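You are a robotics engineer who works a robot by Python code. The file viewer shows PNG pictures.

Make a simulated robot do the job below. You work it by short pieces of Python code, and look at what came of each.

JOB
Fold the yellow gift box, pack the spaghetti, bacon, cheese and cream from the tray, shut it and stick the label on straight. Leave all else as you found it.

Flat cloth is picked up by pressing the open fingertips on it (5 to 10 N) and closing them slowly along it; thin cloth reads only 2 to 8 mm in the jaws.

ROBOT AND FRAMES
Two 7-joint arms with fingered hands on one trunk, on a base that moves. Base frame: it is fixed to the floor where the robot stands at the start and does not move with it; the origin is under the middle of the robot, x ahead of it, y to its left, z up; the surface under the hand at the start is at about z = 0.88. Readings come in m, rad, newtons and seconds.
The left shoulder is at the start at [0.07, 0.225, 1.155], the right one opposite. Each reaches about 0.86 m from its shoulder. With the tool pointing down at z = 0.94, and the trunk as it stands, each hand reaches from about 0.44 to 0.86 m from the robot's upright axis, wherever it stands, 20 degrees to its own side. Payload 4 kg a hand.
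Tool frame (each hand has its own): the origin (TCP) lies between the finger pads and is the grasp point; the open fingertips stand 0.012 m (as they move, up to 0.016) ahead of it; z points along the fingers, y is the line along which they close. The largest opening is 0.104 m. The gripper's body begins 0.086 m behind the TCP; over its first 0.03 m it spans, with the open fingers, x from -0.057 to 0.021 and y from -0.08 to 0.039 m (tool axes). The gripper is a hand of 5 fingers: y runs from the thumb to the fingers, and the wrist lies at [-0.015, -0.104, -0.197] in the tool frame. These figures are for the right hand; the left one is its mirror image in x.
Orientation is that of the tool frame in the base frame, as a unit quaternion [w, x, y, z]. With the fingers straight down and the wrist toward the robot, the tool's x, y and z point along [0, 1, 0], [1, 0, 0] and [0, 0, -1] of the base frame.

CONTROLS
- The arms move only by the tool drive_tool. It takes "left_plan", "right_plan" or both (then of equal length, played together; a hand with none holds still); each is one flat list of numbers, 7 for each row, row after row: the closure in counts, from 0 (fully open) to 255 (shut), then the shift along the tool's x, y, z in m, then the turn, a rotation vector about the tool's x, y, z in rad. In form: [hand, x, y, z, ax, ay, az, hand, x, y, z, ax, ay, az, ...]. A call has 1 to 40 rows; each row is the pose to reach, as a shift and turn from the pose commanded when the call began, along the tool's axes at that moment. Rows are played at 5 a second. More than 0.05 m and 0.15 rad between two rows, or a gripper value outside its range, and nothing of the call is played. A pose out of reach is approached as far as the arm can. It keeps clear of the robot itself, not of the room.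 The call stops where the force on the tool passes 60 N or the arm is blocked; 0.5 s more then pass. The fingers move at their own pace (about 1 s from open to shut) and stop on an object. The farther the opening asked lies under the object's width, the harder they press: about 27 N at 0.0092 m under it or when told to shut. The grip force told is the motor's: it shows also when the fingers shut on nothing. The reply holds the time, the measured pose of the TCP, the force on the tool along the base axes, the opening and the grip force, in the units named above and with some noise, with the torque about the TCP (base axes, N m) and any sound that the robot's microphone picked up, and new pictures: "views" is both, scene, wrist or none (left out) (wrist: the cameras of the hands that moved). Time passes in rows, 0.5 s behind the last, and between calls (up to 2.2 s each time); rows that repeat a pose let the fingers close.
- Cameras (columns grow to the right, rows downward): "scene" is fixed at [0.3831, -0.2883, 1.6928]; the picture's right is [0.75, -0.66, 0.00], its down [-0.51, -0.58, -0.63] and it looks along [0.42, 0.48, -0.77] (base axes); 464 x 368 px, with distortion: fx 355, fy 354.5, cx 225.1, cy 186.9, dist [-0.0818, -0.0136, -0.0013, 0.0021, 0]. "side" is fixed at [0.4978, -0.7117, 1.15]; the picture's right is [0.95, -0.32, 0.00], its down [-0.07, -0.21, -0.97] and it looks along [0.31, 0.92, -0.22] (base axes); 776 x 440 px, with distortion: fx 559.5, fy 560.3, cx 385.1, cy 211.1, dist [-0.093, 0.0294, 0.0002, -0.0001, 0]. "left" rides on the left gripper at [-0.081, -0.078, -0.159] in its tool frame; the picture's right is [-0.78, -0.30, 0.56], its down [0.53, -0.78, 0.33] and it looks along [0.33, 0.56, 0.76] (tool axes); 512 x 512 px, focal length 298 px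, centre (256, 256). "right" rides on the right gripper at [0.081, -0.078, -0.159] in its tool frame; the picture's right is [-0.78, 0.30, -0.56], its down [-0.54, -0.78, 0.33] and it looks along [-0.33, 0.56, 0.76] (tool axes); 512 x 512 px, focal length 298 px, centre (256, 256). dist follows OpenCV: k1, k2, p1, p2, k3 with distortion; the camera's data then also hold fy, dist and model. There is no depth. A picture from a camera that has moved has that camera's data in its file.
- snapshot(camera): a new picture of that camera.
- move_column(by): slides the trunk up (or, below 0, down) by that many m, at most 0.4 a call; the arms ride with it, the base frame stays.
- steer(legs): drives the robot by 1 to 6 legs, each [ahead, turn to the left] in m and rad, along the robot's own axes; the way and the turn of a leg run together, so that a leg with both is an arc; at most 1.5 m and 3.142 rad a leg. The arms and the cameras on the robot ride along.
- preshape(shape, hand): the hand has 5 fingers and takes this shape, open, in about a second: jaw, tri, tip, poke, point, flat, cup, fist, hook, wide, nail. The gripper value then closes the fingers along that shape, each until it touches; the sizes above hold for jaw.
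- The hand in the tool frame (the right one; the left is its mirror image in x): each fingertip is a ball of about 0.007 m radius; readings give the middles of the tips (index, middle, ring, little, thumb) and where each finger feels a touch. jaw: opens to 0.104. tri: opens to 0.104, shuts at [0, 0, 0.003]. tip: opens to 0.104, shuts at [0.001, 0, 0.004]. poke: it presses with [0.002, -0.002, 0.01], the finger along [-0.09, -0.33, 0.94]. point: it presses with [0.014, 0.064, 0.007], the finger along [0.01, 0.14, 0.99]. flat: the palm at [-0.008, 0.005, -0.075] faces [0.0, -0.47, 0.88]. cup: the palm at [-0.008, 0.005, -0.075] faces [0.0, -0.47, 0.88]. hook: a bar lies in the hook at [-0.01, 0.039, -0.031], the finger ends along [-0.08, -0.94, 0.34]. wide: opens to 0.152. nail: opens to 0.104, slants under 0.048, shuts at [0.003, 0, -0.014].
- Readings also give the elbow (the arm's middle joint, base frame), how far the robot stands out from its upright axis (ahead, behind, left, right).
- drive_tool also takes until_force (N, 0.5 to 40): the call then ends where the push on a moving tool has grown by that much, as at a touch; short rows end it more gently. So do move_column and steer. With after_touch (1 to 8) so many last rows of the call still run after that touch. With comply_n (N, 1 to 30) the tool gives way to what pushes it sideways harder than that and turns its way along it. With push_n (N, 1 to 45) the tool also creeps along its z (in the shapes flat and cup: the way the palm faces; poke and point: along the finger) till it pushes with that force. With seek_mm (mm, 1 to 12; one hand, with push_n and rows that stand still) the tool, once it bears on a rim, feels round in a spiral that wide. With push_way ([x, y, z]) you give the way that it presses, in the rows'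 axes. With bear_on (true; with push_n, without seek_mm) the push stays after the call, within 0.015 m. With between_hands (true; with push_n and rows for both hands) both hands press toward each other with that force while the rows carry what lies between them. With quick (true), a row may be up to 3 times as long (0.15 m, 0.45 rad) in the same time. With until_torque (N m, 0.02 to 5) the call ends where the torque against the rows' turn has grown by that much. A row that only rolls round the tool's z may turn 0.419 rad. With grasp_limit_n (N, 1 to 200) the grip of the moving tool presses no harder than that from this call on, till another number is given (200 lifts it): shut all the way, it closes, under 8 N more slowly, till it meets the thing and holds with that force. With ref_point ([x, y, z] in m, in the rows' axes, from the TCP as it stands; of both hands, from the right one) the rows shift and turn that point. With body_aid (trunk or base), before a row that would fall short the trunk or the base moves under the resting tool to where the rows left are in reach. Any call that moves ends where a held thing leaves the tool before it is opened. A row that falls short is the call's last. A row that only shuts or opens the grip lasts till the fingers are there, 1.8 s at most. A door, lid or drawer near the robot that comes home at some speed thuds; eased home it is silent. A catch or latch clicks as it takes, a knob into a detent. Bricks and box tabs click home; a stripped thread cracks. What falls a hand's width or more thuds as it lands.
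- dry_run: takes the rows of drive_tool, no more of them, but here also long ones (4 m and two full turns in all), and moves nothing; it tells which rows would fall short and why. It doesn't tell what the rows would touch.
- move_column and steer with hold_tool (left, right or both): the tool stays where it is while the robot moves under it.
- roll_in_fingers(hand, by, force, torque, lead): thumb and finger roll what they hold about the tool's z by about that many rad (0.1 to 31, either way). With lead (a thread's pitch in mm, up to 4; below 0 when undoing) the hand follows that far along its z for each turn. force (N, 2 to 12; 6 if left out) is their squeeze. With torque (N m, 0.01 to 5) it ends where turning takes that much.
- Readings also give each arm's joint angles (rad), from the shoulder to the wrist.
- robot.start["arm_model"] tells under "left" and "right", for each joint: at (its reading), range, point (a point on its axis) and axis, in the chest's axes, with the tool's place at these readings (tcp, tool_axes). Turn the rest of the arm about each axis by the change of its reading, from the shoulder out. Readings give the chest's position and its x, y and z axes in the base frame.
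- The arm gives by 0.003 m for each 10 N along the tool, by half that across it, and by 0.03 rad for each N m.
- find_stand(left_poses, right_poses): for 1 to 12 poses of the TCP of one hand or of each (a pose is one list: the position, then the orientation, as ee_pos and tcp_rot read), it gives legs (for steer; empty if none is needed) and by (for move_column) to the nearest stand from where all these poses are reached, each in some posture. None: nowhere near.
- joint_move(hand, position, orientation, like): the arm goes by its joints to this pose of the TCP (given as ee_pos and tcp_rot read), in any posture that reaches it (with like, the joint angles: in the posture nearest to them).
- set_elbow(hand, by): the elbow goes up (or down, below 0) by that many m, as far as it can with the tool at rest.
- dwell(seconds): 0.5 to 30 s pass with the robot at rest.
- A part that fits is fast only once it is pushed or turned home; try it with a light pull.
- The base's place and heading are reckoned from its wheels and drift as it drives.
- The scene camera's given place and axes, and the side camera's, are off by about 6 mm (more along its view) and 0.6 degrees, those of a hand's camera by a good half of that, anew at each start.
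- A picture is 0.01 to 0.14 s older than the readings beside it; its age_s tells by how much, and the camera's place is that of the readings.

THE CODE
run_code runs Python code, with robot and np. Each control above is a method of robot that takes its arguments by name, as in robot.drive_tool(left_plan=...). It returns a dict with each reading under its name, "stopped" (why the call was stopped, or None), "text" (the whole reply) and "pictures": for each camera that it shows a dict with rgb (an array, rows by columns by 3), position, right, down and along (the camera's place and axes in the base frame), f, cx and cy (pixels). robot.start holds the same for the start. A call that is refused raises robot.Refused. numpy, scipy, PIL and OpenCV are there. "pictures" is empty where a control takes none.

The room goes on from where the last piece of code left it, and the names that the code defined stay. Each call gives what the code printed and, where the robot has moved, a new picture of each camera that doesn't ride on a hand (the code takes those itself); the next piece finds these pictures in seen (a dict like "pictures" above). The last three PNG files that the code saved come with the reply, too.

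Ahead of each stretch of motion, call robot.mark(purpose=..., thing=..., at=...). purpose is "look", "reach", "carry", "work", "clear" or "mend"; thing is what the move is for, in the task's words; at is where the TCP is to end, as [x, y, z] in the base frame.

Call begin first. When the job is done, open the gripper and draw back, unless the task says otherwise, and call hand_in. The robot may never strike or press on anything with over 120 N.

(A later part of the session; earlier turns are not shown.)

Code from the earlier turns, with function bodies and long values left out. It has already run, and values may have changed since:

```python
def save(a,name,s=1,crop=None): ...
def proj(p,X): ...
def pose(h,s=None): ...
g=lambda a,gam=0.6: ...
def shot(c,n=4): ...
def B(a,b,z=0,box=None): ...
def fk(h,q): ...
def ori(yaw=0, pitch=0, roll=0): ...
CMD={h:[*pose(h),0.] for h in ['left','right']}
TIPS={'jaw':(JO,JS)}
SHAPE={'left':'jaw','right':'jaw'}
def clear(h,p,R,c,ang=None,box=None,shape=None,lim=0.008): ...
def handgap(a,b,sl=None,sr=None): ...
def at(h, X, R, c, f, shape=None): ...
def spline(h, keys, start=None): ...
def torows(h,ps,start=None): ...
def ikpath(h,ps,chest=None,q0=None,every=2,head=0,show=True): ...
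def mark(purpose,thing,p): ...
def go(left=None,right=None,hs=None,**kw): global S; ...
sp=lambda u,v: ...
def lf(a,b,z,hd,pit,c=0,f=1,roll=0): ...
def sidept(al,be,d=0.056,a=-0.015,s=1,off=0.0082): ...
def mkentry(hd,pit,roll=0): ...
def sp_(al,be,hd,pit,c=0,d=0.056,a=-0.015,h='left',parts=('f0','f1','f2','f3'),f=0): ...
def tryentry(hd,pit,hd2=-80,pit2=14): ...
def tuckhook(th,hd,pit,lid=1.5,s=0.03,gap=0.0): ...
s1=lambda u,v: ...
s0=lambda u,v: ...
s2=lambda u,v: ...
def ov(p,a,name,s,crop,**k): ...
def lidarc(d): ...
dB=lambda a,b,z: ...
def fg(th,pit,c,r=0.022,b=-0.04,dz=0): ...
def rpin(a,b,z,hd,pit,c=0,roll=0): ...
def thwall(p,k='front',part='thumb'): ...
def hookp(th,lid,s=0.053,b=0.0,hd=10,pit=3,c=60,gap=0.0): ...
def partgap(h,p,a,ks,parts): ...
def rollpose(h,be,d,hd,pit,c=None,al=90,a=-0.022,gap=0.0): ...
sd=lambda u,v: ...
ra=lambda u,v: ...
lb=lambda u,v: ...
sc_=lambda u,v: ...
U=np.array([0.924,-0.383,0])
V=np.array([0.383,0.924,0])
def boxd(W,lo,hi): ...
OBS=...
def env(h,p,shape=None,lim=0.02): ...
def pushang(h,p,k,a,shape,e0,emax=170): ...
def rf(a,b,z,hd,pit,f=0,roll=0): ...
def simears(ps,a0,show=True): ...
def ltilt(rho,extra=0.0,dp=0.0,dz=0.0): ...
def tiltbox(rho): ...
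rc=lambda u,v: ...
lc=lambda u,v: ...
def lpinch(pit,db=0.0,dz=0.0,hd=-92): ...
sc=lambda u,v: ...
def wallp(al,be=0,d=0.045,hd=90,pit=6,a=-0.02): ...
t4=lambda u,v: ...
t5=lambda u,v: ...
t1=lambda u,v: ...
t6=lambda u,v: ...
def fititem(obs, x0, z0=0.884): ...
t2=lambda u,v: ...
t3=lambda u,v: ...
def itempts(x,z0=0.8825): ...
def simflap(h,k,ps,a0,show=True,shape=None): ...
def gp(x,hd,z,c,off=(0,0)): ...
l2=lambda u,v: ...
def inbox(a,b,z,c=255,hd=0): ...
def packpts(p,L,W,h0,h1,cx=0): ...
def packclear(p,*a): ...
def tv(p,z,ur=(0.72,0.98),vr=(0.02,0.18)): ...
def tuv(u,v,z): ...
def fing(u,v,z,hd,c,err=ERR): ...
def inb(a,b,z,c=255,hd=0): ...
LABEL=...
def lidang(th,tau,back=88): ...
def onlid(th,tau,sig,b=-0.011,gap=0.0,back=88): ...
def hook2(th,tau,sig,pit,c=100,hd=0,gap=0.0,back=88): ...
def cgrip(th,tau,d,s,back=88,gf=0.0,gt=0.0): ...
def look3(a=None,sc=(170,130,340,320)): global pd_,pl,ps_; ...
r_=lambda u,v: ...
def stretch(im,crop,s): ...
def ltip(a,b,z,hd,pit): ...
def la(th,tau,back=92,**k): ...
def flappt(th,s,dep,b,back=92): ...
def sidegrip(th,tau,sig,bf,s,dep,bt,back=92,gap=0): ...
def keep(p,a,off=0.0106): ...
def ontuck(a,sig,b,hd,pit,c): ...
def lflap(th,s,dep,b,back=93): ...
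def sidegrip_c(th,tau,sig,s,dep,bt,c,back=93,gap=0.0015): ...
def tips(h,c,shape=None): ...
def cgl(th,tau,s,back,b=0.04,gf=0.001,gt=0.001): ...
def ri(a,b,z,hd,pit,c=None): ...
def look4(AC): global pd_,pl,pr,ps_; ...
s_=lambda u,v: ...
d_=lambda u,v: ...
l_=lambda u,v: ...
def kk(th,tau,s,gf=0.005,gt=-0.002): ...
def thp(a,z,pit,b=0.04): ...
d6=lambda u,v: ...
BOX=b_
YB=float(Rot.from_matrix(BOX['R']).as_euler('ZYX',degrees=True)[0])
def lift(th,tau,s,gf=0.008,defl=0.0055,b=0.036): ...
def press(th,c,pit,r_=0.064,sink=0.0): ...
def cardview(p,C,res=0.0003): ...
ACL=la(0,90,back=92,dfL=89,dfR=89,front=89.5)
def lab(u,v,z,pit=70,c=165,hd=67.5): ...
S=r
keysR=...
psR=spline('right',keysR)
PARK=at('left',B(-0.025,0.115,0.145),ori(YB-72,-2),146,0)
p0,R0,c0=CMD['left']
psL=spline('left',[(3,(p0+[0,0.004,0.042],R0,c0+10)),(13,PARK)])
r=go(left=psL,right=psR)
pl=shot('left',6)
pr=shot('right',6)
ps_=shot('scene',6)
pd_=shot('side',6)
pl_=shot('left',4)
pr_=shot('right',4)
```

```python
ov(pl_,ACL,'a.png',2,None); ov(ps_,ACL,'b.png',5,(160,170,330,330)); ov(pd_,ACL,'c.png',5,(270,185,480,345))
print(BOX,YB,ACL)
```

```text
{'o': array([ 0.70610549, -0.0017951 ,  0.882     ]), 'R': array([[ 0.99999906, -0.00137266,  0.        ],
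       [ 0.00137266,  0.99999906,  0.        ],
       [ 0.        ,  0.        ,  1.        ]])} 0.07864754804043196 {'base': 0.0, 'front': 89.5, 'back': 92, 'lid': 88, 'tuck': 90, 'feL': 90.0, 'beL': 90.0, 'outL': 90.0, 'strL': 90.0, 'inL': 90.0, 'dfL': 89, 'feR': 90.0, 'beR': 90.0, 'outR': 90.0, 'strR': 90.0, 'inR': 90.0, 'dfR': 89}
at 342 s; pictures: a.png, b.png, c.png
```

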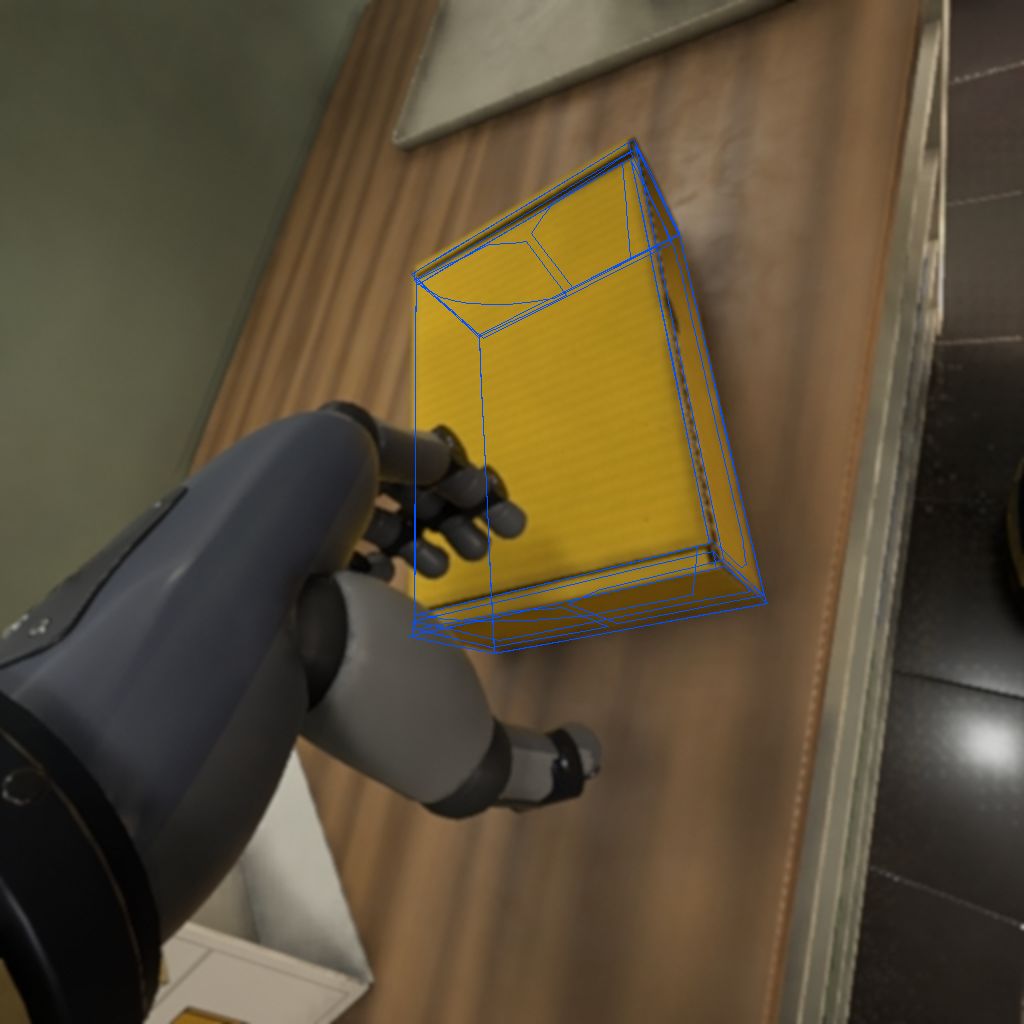

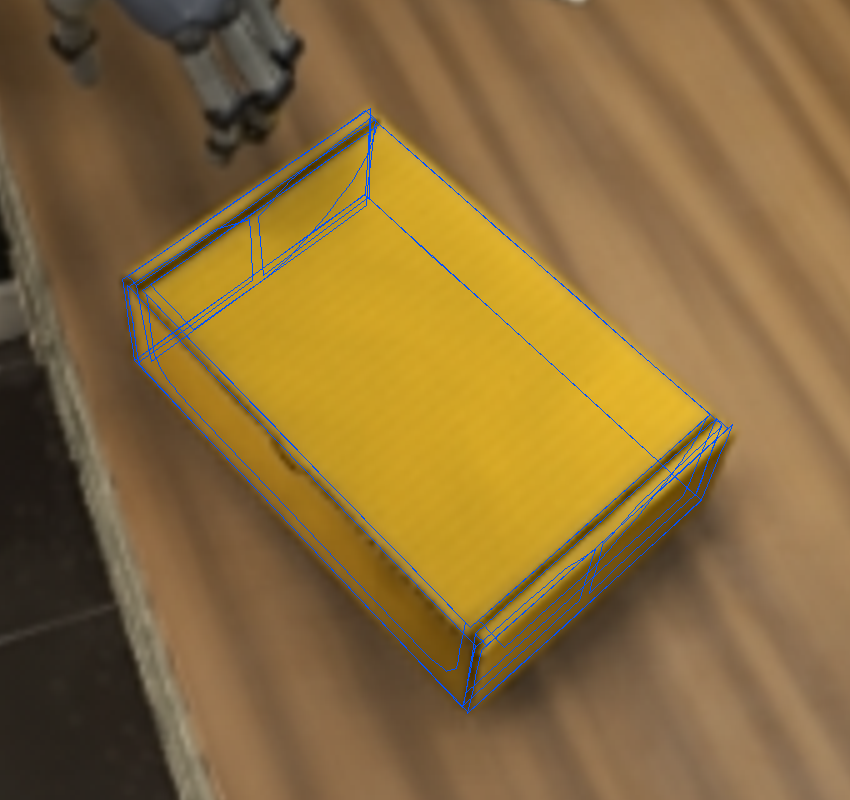

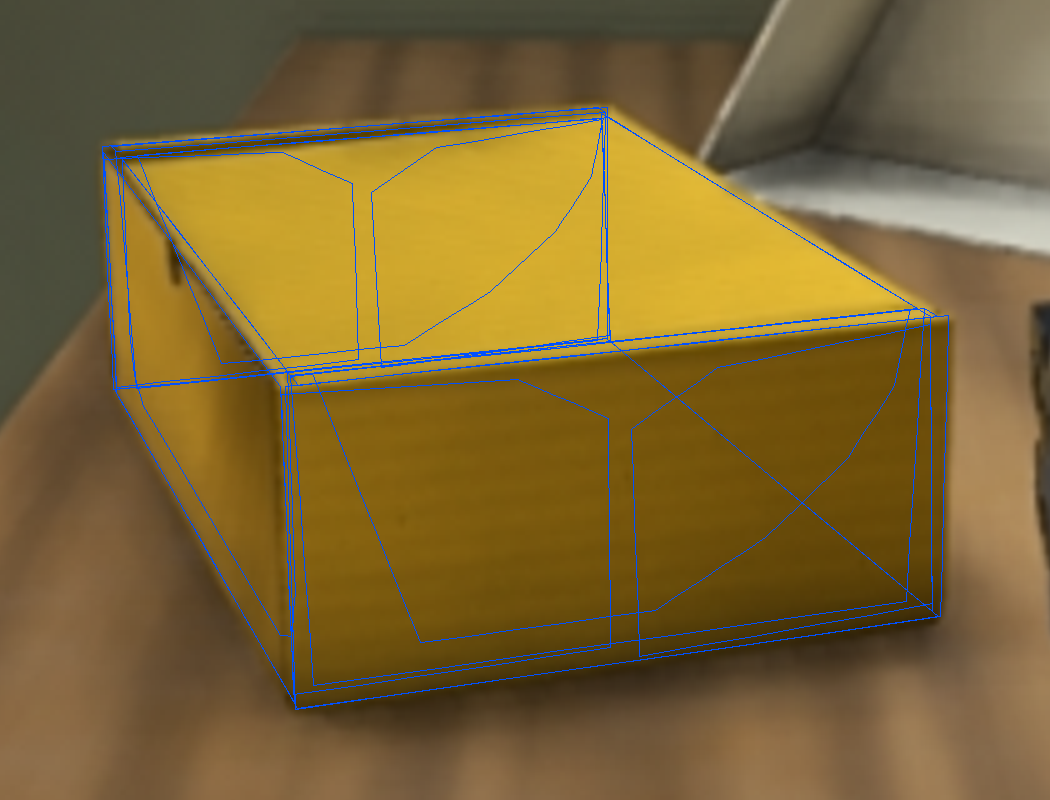

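```python
def uvz(p): return np.round([p@U,p@V,p[2]],4)
print(uvz(CMD['right'][0]))
pre=lab(0.722,-0.232,0.962,pit=67,c=165,hd=66)
mid=lab(0.745,-0.232,0.975,pit=63,c=163,hd=65.5)
ps=spline('right',[(5,mid),(4,pre)])
for p in ps: print(uvz(p[0]),env('right',p,lim=0.02))
ikpath('right',ps,every=1)
for v in (-0.21,-0.2,-0.188):
    print(v,env('right',lab(0.720,v,0.9595,pit=67,c=165,hd=66),lim=0.015))
print(tips('right',165)); print(tips('right',255))
print(S['chest position'])
print(robot.start['arm_model']['right'])
```

```text
[ 0.7817 -0.2011  1.015 ]
[ 0.7774 -0.2058  1.0095] []
[ 0.7701 -0.2129  1.0008] []
[ 0.7614 -0.2208  0.9908] []
[ 0.7527 -0.2277  0.9816] []
[ 0.7453 -0.2321  0.975 ] []
[ 0.7386 -0.2337  0.9705] []
[ 0.7315 -0.2338  0.9664] []
[ 0.7256 -0.233   0.9634] ['plate-f0 20']
[ 0.7223 -0.2321  0.962 ] ['plate-f0 17']
0 [ 0.48  0.98  0.18  0.92  2.32 -1.76 -1.39] e0 a0 elb [ 0.32 -0.5   1.  ]
1 [ 0.45  0.95  0.26  0.9   2.3  -1.81 -1.4 ] e0 a0 elb [ 0.32 -0.5   0.99]
2 [ 0.42  0.91  0.33  0.88  2.3  -1.85 -1.41] e0 a0 elb [ 0.31 -0.49  0.98]
3 [ 0.39  0.89  0.39  0.86  2.3  -1.89 -1.43] e0 a0 elb [ 0.31 -0.49  0.97]
4 [ 0.36  0.87  0.43  0.85  2.3  -1.91 -1.43] e0 a0 elb [ 0.31 -0.48  0.97]
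5 [ 0.34  0.85  0.47  0.86  2.31 -1.92 -1.43] e0 a0 elb [ 0.3  -0.48  0.96]
6 [ 0.31  0.83  0.5   0.88  2.32 -1.93 -1.43] e0 a0 elb [ 0.3  -0.47  0.95]
7 [ 0.28  0.81  0.52  0.9   2.33 -1.93 -1.42] e0 a0 elb [ 0.3  -0.47  0.95]
8 [ 0.27  0.8   0.54  0.91  2.33 -1.93 -1.42] e0 a0 elb [ 0.29 -0.47  0.94]
-0.21 ['disp-thumb 13', 'label-f0 13', 'plate-f0 14']
-0.2 ['disp-thumb 13', 'label-f0 13', 'plate-thumb 13']
-0.188 ['disp-thumb 11', 'label-f0 13', 'plate-thumb 12']
[[ 0.00832353  0.02535294  0.004     ]
 [-0.00857059  0.02545882  0.00396471]
 [-0.0259     -0.0079     -0.0505    ]
 [-0.0372     -0.0091     -0.0547    ]
 [ 0.00024706 -0.026       0.00271765]]
[[ 0.0085  0.007   0.004 ]
 [-0.0085  0.007   0.004 ]
 [-0.0259 -0.0079 -0.0505]
 [-0.0372 -0.0091 -0.0547]
 [ 0.     -0.008   0.003 ]]
[0.1483, 0.0004, 1.1537]
{'at': [1.69157, 0.91926, -1.39853, 2.14641, 1.17199, -1.53205, 1.20864], 'range': [[-1.15192, 2.96706], [-0.40143, 2.56563], [-2.56563, 2.56563], [0.03491, 2.51327], [-2.86234, 2.86234], [-2.00713, 2.00713], [-3.00197, 3.00197]], 'point': [[0.0698, -0.155, 0.0001], [0.0698, -0.225, 0.0001], [0.1294, -0.3037, 0.0073], [0.2836, -0.4754, 0.0295], [0.3324, -0.3896, 0.0517], [0.3972, -0.1927, 0.0901], [0.4303, -0.1928, 0.0462]], 'axis': [[0.0, -1.0, 0.0], [0.1207, 0.0, -0.9927], [0.6019, -0.7952, 0.0732], [-0.2543, -0.1039, 0.9615], [0.3073, 0.934, 0.1822], [0.7463, -0.3553, 0.5628], [0.6019, -0.0008, -0.7986]], 'slides': [False, False, False, False, False, False, False], 'tcp': [0.5017, -0.1779, -0.1071], 'tool_axes': [[0.0014, 1.0, 0.0001], [1.0, -0.0014, 0.0001], [0.0001, 0.0001, -1.0]]}
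at 342 s; pictures: none, as the robot has not moved
```

```python
from scipy.optimize import least_squares
from scipy.spatial.transform import Rotation as Rot
def fk_(h,q,chest,head=0):
    m=robot.start['arm_model'][h]
    pts=np.array(m['point'],float); ax=np.array(m['axis'],float); ax/=np.linalg.norm(ax,axis=1)[:,None]
    tcp=np.array(m['tcp'],float); R=np.array(m['tool_axes'],float).T
    for i in range(7):
        Ri=Rot.from_rotvec(ax[i]*(q[i]-m['at'][i])).as_matrix(); o=pts[i].copy()
        pts[i+1:]=(pts[i+1:]-o)@Ri.T+o; ax[i+1:]=ax[i+1:]@Ri.T
        tcp=Ri@(tcp-o)+o; R=Ri@R
    H=Rot.from_euler('z',head,degrees=True).as_matrix()
    return H@tcp+chest,H@R,pts@H.T+chest
ch=np.array(S['chest position']); q0=np.array(S['right_joint angles'])
p,R,pts=fk_('right',q0,ch); print(p,pts)
def ikz(h,P,ze,q0,ch,head=0):
    def f(q):
        p,R,pts=fk_(h,q,ch,head)
        return np.r_[p-P[0],0.2*Rot.from_matrix(R@P[1].T).as_rotvec(),pts[3][2]-ze]
    r=least_squares(f,q0); return r.x,np.abs(r.fun).max(),fk_(h,r.x,ch,head)[2]
def segbox(a,b,k):
    W=np.array([uvz(a+(b-a)*t) for t in np.linspace(0,1,30)]); lo,hi=OBS[k]
    return np.linalg.norm(np.maximum(0,np.maximum(lo-W,W-hi)),axis=1).min()
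for pit,hd in ((62,67.5),(67,67.5),(67,62),(70,62)):
  for ze in (0.94,0.96,0.98,1.0,1.03):
    q,e,pts=ikz('right',lab(0.720,-0.188,0.9595,pit=pit,hd=hd),ze,q0,ch)
    print(pit,hd,ze,np.round(q,2),'e%.4f'%e,'elb',uvz(pts[3]),'w6',uvz(pts[5]),'w7',uvz(pts[6]),'tab %.3f rim %.3f'%(segbox(pts[3],pts[5],'tableR'),segbox(pts[3],pts[5],'rimR')))
```

```text
[ 0.64407469 -0.482704    1.0174311 ] [[ 0.2181     -0.1546      1.1538    ]
 [ 0.2181     -0.2246      1.1538    ]
 [ 0.2369431  -0.31522463  1.11873145]
 [ 0.29981084 -0.52540917  1.04375492]
 [ 0.37918401 -0.58809943  1.04135686]
 [ 0.56423224 -0.6879128   1.05677284]
 [ 0.58753883 -0.63812746  1.05574695]]
62 67.5 0.94 [ 0.19  0.81  0.43  1.1   2.36 -1.79 -1.41] e0.0000 elb [ 0.437  -0.3271  0.94  ] w6 [ 0.7354 -0.4113  0.9599] w7 [ 0.7354 -0.357   0.9685] tab 0.062 rim 0.057
62 67.5 0.96 [ 0.13  0.91  0.3   1.1   2.52 -1.71 -1.5 ] e0.0000 elb [ 0.4307 -0.3504  0.96  ] w6 [ 0.7354 -0.4113  0.9599] w7 [ 0.7354 -0.357   0.9685] tab 0.080 rim 0.077
62 67.5 0.98 [ 0.1   1.    0.18  1.1   2.66 -1.66 -1.58] e0.0000 elb [ 0.4285 -0.3674  0.98  ] w6 [ 0.7354 -0.4113  0.9599] w7 [ 0.7354 -0.357   0.9685] tab 0.097 rim 0.094
62 67.5 1.0 [ 0.08  1.08  0.06  1.1   2.79 -1.63 -1.66] e0.0000 elb [ 0.4289 -0.3803  1.    ] w6 [ 0.7354 -0.4113  0.9599] w7 [ 0.7354 -0.357   0.9685] tab 0.100 rim 0.105
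62 67.5 1.03 [ 0.09  1.19 -0.15  1.1   2.97 -1.6  -1.78] e0.0000 elb [ 0.4332 -0.3937  1.03  ] w6 [ 0.7354 -0.4113  0.9599] w7 [ 0.7354 -0.357   0.9685] tab 0.100 rim 0.105
67 67.5 0.94 [ 0.19  0.81  0.39  1.06  2.47 -1.78 -1.46] e0.0000 elb [ 0.4359 -0.3279  0.94  ] w6 [ 0.7354 -0.4105  0.9404] w7 [ 0.7354 -0.3571  0.9537] tab 0.058 rim 0.052
67 67.5 0.96 [ 0.14  0.91  0.24  1.06  2.63 -1.72 -1.55] e0.0000 elb [ 0.4313 -0.35    0.96  ] w6 [ 0.7354 -0.4105  0.9404] w7 [ 0.7354 -0.3571  0.9537] tab 0.075 rim 0.071
67 67.5 0.98 [ 0.11  1.    0.11  1.06  2.77 -1.68 -1.64] e0.0000 elb [ 0.4304 -0.3662  0.98  ] w6 [ 0.7354 -0.4105  0.9404] w7 [ 0.7354 -0.3571  0.9537] tab 0.085 rim 0.087
67 67.5 1.0 [ 0.1   1.08 -0.03  1.06  2.9  -1.66 -1.72] e0.0000 elb [ 0.4322 -0.3784  1.    ] w6 [ 0.7354 -0.4105  0.9404] w7 [ 0.7354 -0.3571  0.9537] tab 0.086 rim 0.094
67 67.5 1.03 [ 0.14  1.19 -0.27  1.06  3.09 -1.64 -1.84] e0.0000 elb [ 0.4386 -0.3908  1.03  ] w6 [ 0.7354 -0.4105  0.9404] w7 [ 0.7354 -0.3571  0.9537] tab 0.086 rim 0.094
67 62 0.94 [ 0.05  0.84  0.41  1.17  2.54 -1.63 -1.5 ] e0.0000 elb [ 0.4106 -0.3441  0.94  ] w6 [ 0.714  -0.4109  0.9404] w7 [ 0.7191 -0.3578  0.9537] tab 0.060 rim 0.062
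67 62 0.96 [ 0.    0.93  0.3   1.17  2.68 -1.58 -1.59] e0.0000 elb [ 0.4076 -0.3634  0.96  ] w6 [ 0.714  -0.4109  0.9404] w7 [ 0.7191 -0.3578  0.9537] tab 0.078 rim 0.078
67 62 0.98 [-0.04  1.01  0.19  1.17  2.81 -1.55 -1.67] e0.0000 elb [ 0.4076 -0.3783  0.98  ] w6 [ 0.714  -0.4109  0.9404] w7 [ 0.7191 -0.3578  0.9537] tab 0.086 rim 0.092
67 62 1.0 [-0.06  1.08  0.09  1.17  2.94 -1.53 -1.75] e0.0000 elb [ 0.4098 -0.3899  1.    ] w6 [ 0.714  -0.4109  0.9404] w7 [ 0.7191 -0.3578  0.9537] tab 0.086 rim 0.094
67 62 1.03 [-0.06  1.19 -0.09  1.17  3.11 -1.51 -1.87] e0.0000 elb [ 0.4167 -0.4021  1.03  ] w6 [ 0.714  -0.4109  0.9404] w7 [ 0.7191 -0.3578  0.9537] tab 0.086 rim 0.094
70 62 0.94 [ 0.05  0.84  0.38  1.14  2.61 -1.64 -1.54] e0.0000 elb [ 0.4106 -0.3441  0.94  ] w6 [ 0.7142 -0.4096  0.9288] w7 [ 0.7191 -0.3573  0.9449] tab 0.057 rim 0.059
70 62 0.96 [ 0.    0.93  0.26  1.14  2.75 -1.59 -1.63] e0.0000 elb [ 0.4086 -0.363   0.96  ] w6 [ 0.7142 -0.4096  0.9288] w7 [ 0.7191 -0.3573  0.9449] tab 0.073 rim 0.074
70 62 0.98 [-0.02  1.01  0.15  1.14  2.88 -1.57 -1.71] e0.0000 elb [ 0.4094 -0.3775  0.98  ] w6 [ 0.7142 -0.4096  0.9288] w7 [ 0.7191 -0.3573  0.9449] tab 0.077 rim 0.086
70 62 1.0 [-0.04  1.09  0.03  1.14  3.01 -1.55 -1.79] e0.0000 elb [ 0.4125 -0.3887  1.    ] w6 [ 0.7142 -0.4096  0.9288] w7 [ 0.7191 -0.3573  0.9449] tab 0.077 rim 0.088
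70 62 1.03 [-0.02  1.2  -0.16  1.14  3.19 -1.54 -1.91] e0.0000 elb [ 0.4206 -0.4002  1.03  ] w6 [ 0.7142 -0.4096  0.9288] w7 [ 0.7191 -0.3573  0.9449] tab 0.077 rim 0.088
at 342 s; pictures: none, as the robot has not moved
```

```python
pre=lab(0.722,-0.226,0.961,pit=66,c=165,hd=63)
mid=lab(0.745,-0.228,0.975,pit=62,c=163,hd=63.5)
ps=spline('right',[(5,mid),(4,pre)])
print([env('right',p,lim=0.012) for p in ps])
mark('reach','label',lab(0.720,-0.188,0.9595)[0])
r=go(right=ps)
print(S['right_joint angles'], [ (k,S[k]) for k in S if 'elbow' in k])
pr=shot('right',4); save(pr['rgb'],'a.png',2)
```

```text
[[], [], [], [], [], [], [], [], []]
right err mm [-0.8  0.5  0.5] rad 0.007
time: 344.1
left_ee_pos: [0.6744, 0.1516, 1.034]
left_ft_force: [0.7, -0.5, -0.1]
left_finger_gap: 0.0641
left_grasp_force: 0.1
left_joint angles: [1.908, 0.873, -1.784, 1.726, 2.068, -1.031, -0.503]
right_ee_pos: [0.5798, -0.4848, 0.9615]
right_ft_force: [-0.4, 0.2, 0.1]
right_finger_gap: 0.0371
right_grasp_force: 0.1
right_joint angles: [0.098, 0.902, 0.4, 1.019, 2.546, -1.756, -1.52]
right joints allow a turn about the tool's z of: [4.363, -0.349]
robot x, y, heading: [0.1511, 0.0011, -0.002]
chest position: [0.1477, 0.0, 1.1532]
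[0.098, 0.902, 0.4, 1.019, 2.546, -1.756, -1.52] [('left_elbow', [0.4348, 0.4659, 1.2231]), ('right_elbow', [0.2545, -0.4886, 0.9572])]
at 344 s; pictures: scene, side, a.png
```

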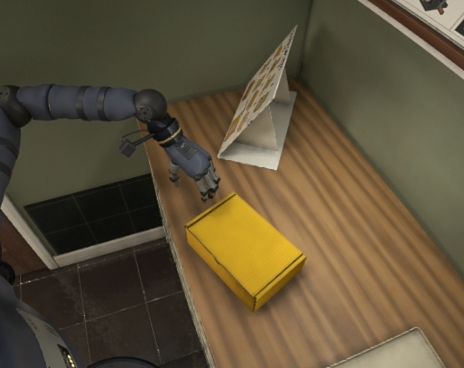

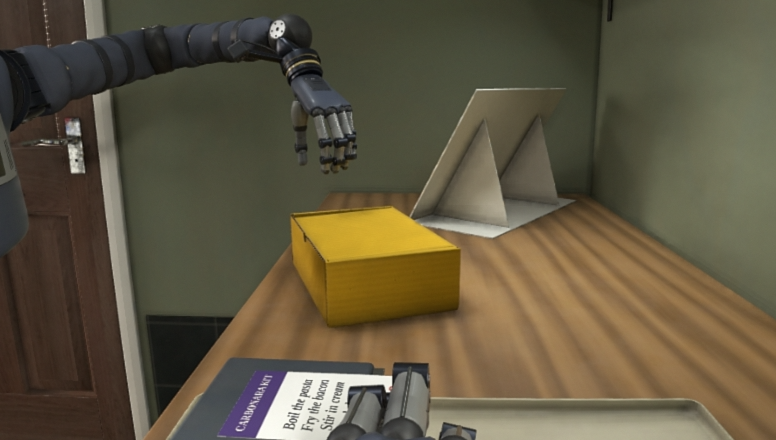

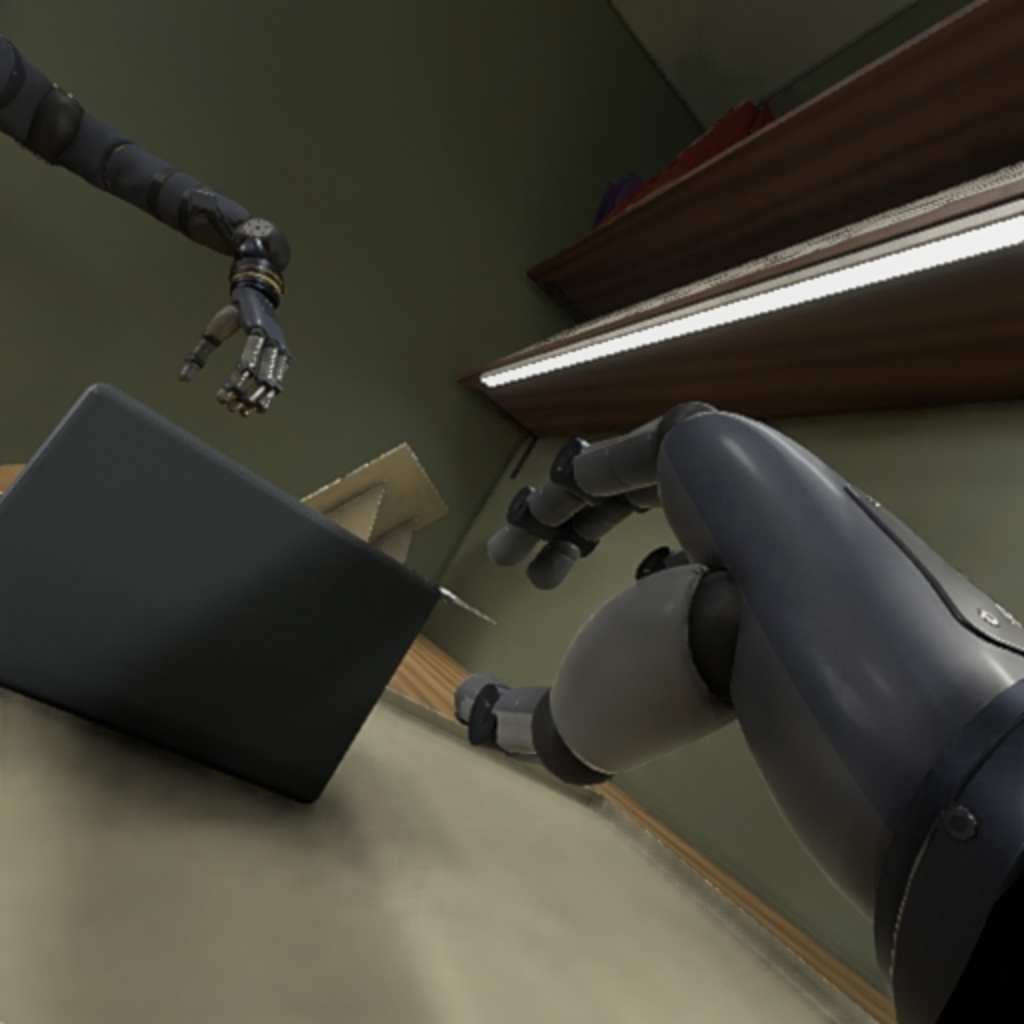

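```python
from PIL import Image, ImageDraw
def drawpts(p,pts,name,s,crop,gam=0.7,lines=[]):
    a=g(p['rgb'],gam); im=Image.fromarray(np.asarray(a).astype(np.uint8))
    if crop: im=im.crop(crop)
    else: crop=(0,0)
    im=im.resize((im.width*s,im.height*s),Image.BICUBIC); d=ImageDraw.Draw(im)
    def P(X):
        u,v=np.ravel(proj(p,np.array(X)))[:2]; return ((u-crop[0]+0.5)*s,(v-crop[1]+0.5)*s)
    for X in pts:
        x,y=P(X); d.ellipse([x-3,y-3,x+3,y+3],outline=(255,0,0))
    for L in lines:
        d.line([P(X) for X in L],fill=(0,255,255),width=1)
    im.save(name)
print(uvz(pr['position']))
p,R=pose('right')
tp=[p+R@t for t in tips('right',165)]
drawpts(pr,list(LABEL.values())+tp,'a.png',7,(180,240,320,390))
print([ (k,S[k]) for k in S if 'right' in k and ('tip' in k or 'touch' in k)])
```

```text
[ 0.6251 -0.3972  0.9543]
[('right_fingertips', [[0.0094, 0.0252, 0.0033], [-0.009, 0.0259, 0.0048], [-0.0243, -0.0072, -0.0549], [-0.0363, -0.0073, -0.0621], [-0.0001, -0.0256, 0.0028]])]
at 344 s; pictures: a.png
```

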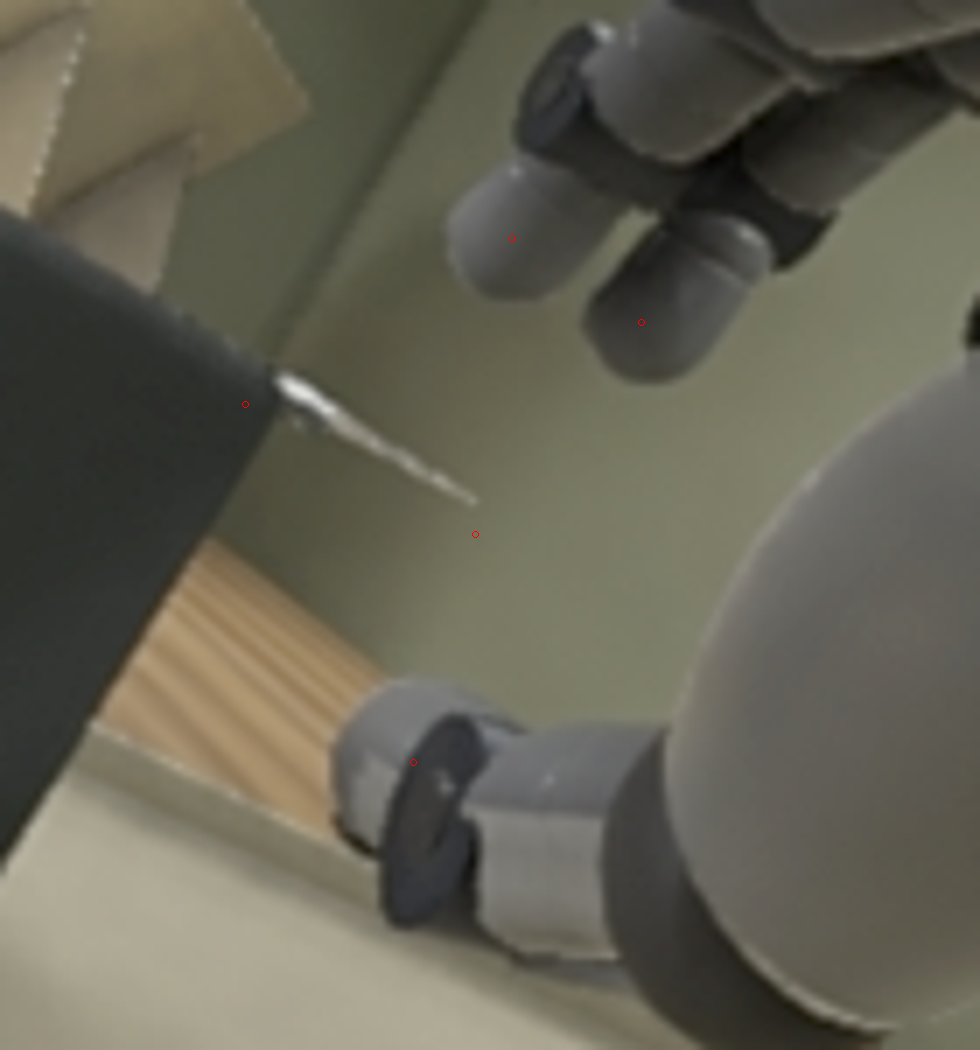

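```python
PIN=lab(0.722,-0.189,0.9602,pit=66,c=205,hd=63)
def wc(p,c): return [p[0],p[1],c]
ps=spline('right',[(2,lab(0.722,-0.206,0.9605,pit=66,c=175,hd=63)),(3,PIN)])+[wc(PIN,230),wc(PIN,255),wc(PIN,255),wc(PIN,255),wc(PIN,255)]
print([env('right',p,lim=0.008) for p in ps])
r=go(right=ps,grasp_limit_n=12)
print(uvz(pose('right')[0]),S['right_fingertips'],S['right_elbow'],[ (k,S[k]) for k in S if 'touch' in k or 'sound' in k])
pr=shot('right',4); pd_=shot('side',4); drawpts(pr,[],'a.png',5,(150,200,350,400)); save(pd_['rgb'],'b.png',4,(200,330,500,440))
```

```text
[[], [], [], ['label-f0 8'], ['label-f0 6', 'plate-thumb 7'], ['label-f0 2', 'plate-f0 4'], ['label-f0 -3', 'plate-f0 1'], ['label-f0 -3', 'plate-f0 1'], ['label-f0 -3', 'plate-f0 1'], ['label-f0 -3', 'plate-f0 1']]
right err mm [0.9 1.  2.2] rad 0.006
time: 348.0
left_ee_pos: [0.674, 0.1514, 1.0341]
left_ft_force: [0.1, 0.3, 0.3]
left_mean force: [0.18, 0.0, -0.11]
left_finger_gap: 0.0641
left_grasp_force: 0.1
left_joint angles: [1.908, 0.873, -1.784, 1.726, 2.068, -1.031, -0.503]
right_ee_pos: [0.5956, -0.4502, 0.9624]
right_ft_force: [0.8, 0.7, 2.6]
right_mean force: [0.4, 0.32, 1.78]
right_finger_gap: 0.0
right_grasp_force: 11.8
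right_touch: [[0.0083, 0.0017, 0.0051], [-0.0083, 0.0004, 0.0044], -, -, [0.0001, 0.0001, 0.0005]]
right_joint angles: [0.073, 0.846, 0.401, 1.155, 2.522, -1.653, -1.492]
right joints allow a turn about the tool's z of: [4.363, -0.698]
robot x, y, heading: [0.1511, 0.0011, -0.002]
chest position: [0.1475, 0.0005, 1.1532]
[ 0.7228 -0.1879  0.9624] [[0.0078, 0.0057, 0.0041], [-0.0095, 0.0053, 0.0041], [-0.0247, -0.007, -0.063], [-0.0365, -0.0079, -0.0691], [-0.0002, -0.0055, 0.0019]] [0.2517, -0.4756, 0.9417] [('right_touch', [[0.0083, 0.0017, 0.0051], [-0.0083, 0.0004, 0.0044], None, None, [0.0001, 0.0001, 0.0005]])]
at 348 s; pictures: scene, side, a.png, b.png
```

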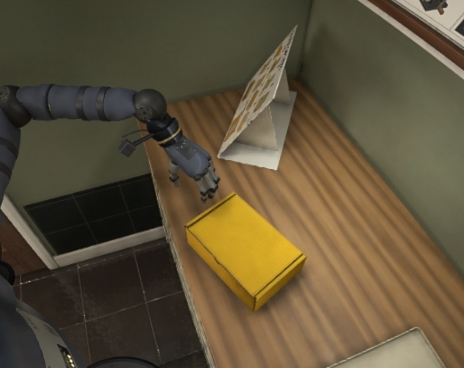

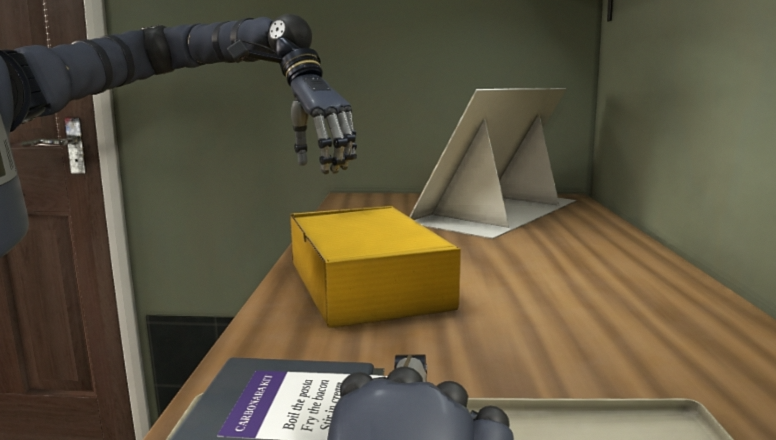

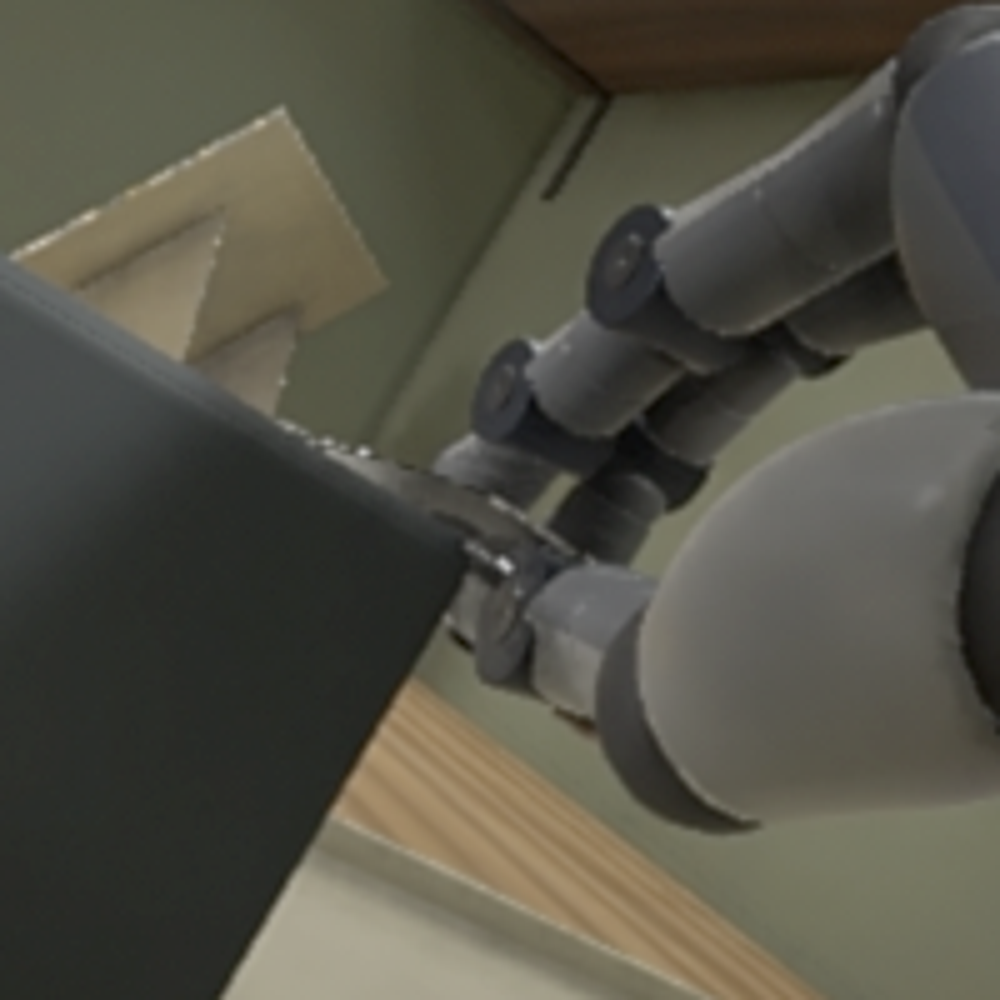

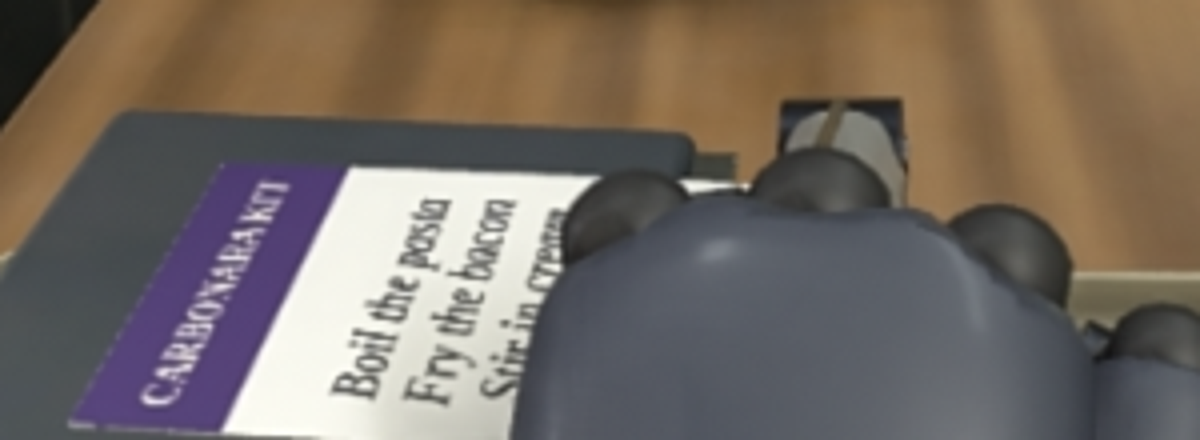

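```python
UP=lab(0.712,-0.189,1.022,pit=66,c=255,hd=63)
ps=spline('right',[(3,lab(0.719,-0.189,0.975,pit=66,c=255,hd=63)),(8,UP)])
mark('work','label',UP[0])
r=go(right=ps,until_force=6)
print(r['stopped']); print(uvz(pose('right')[0]),S['right_fingertips'],S['right_elbow'],[ (k,S[k]) for k in S if 'touch' in k or 'sound' in k])
pr=shot('right',4); pd_=shot('side',4); drawpts(pr,[],'a.png',2,None); save(pd_['rgb'],'b.png',3,(150,200,550,440))
```

```text
right err mm [-0.8 -0.8  0.2] rad 0.007
time: 351.2
left_ee_pos: [0.6742, 0.1509, 1.0342]
left_ft_force: [0.6, -0.4, -0.2]
left_finger_gap: 0.0641
left_grasp_force: 0.1
left_joint angles: [1.909, 0.873, -1.784, 1.726, 2.07, -1.033, -0.501]
right_ee_pos: [0.5847, -0.4481, 1.0222]
right_ft_force: [0.6, 0.0, -0.5]
right_finger_gap: 0.0
right_grasp_force: 11.2
right_touch: [[0.0077, -0.0002, 0.0035], [-0.0085, 0.0005, 0.0036], -, -, [-0.0004, 0.0001, 0.0019]]
right_joint angles: [0.042, 0.862, 0.532, 1.318, 2.515, -1.593, -1.314]
right joints allow a turn about the tool's z of: [4.538, -0.873]
robot x, y, heading: [0.1511, 0.0011, -0.002]
chest position: [0.1491, -0.0005, 1.1533]
None
[ 0.7119 -0.1901  1.0222] [[0.0082, 0.0054, 0.0035], [-0.0092, 0.0053, 0.0028], [-0.025, -0.0059, -0.0645], [-0.0374, -0.0062, -0.0702], [-0.0002, -0.0055, 0.0019]] [0.2438, -0.4827, 0.9474] [('right_touch', [[0.0077, -0.0002, 0.0035], [-0.0085, 0.0005, 0.0036], None, None, [-0.0004, 0.0001, 0.0019]])]
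at 351 s; pictures: scene, side, a.png, b.png
```

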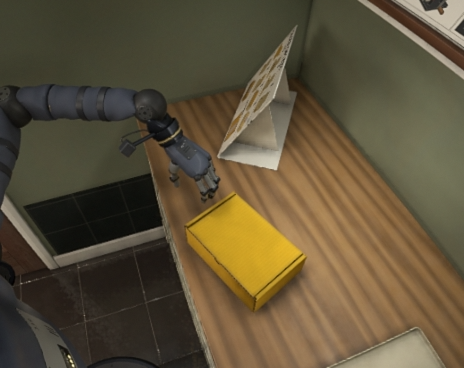

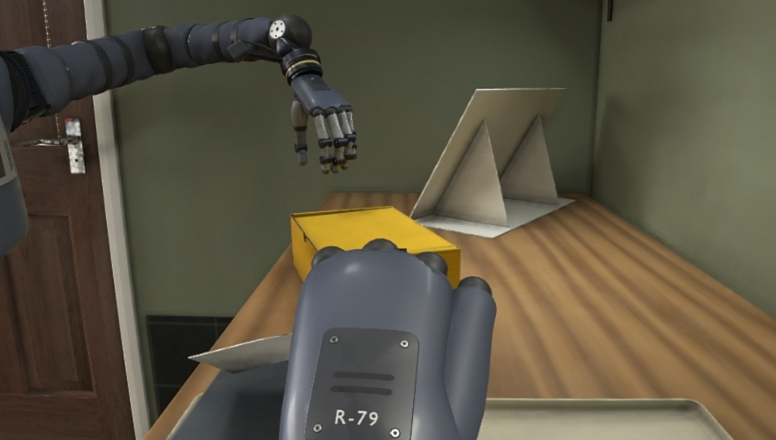

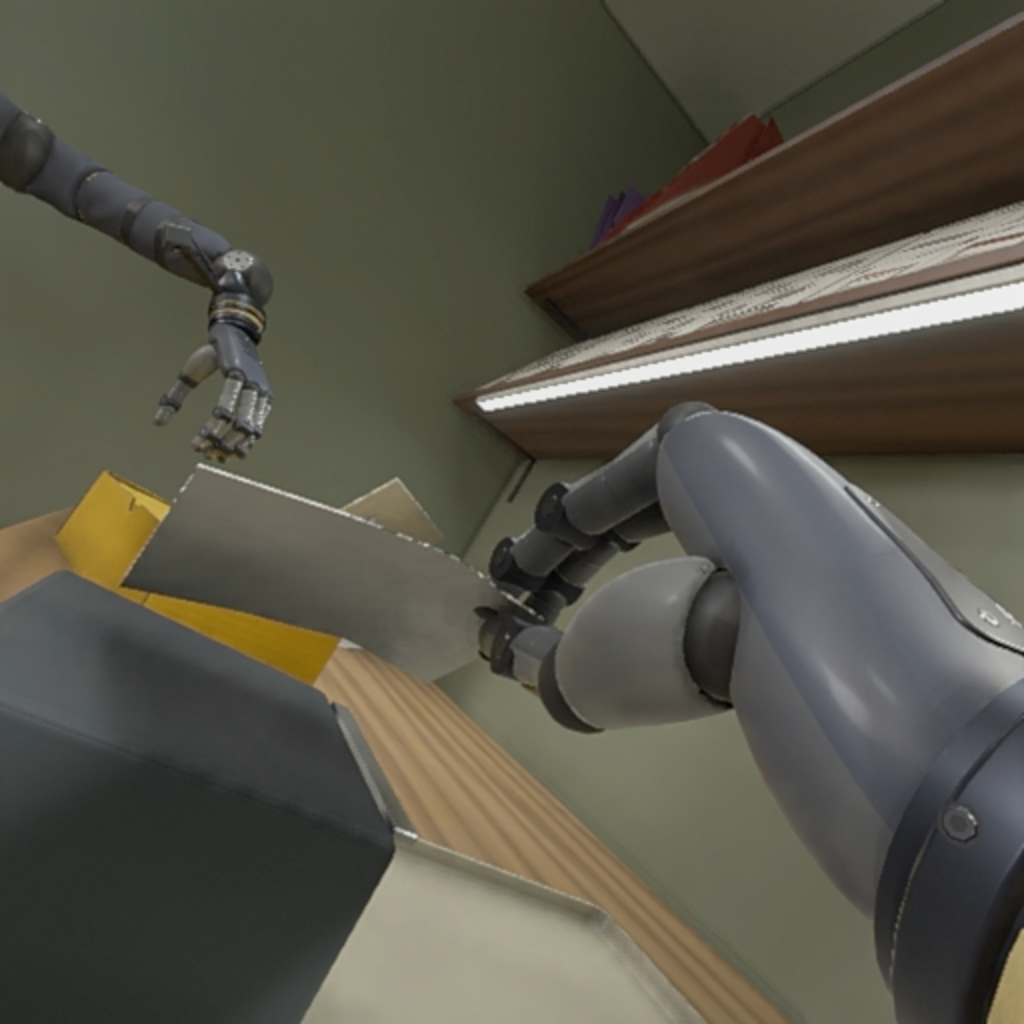

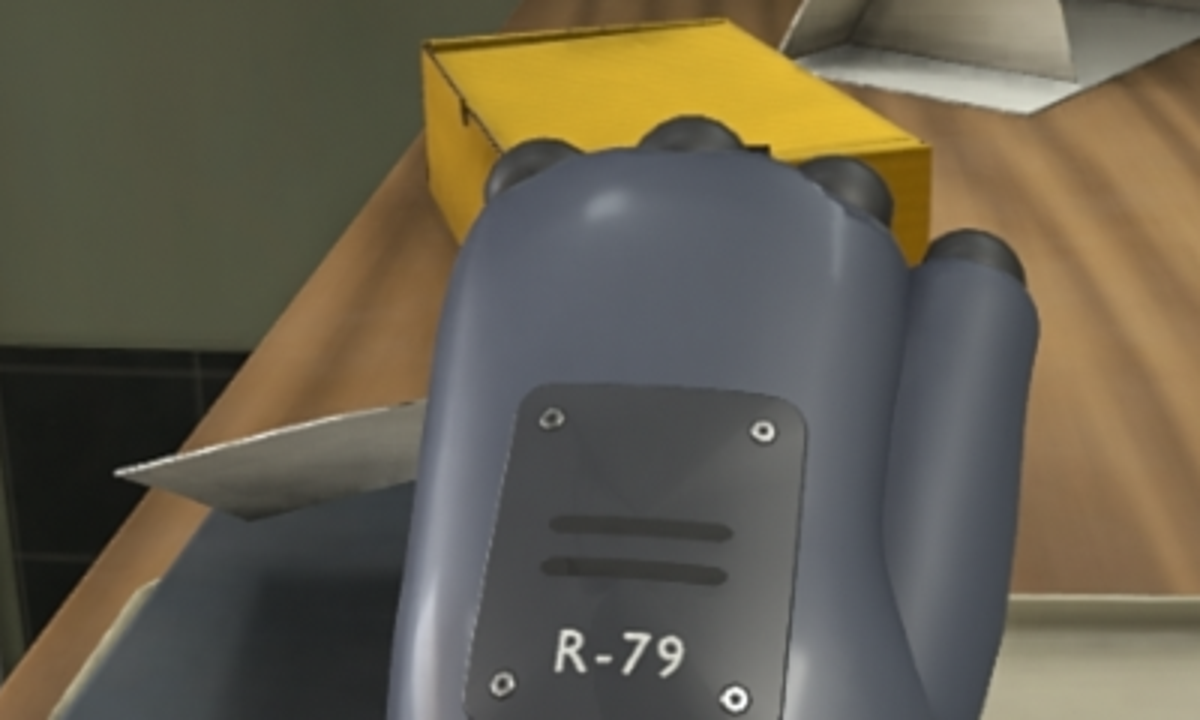

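```python
pr=shot('right',8); pd_=shot('side',8); pl_=shot('left',4)
PRL=pr; PDL=pd_; POSEL=pose('right')
drawpts(pr,[],'a.png',6,(50,220,290,360),gam=0.8); drawpts(pd_,[],'b.png',10,(180,320,300,385),gam=0.8); save(pl_['rgb'],'c.png',2)
```

```text
at 351 s; pictures: a.png, b.png, c.png
```

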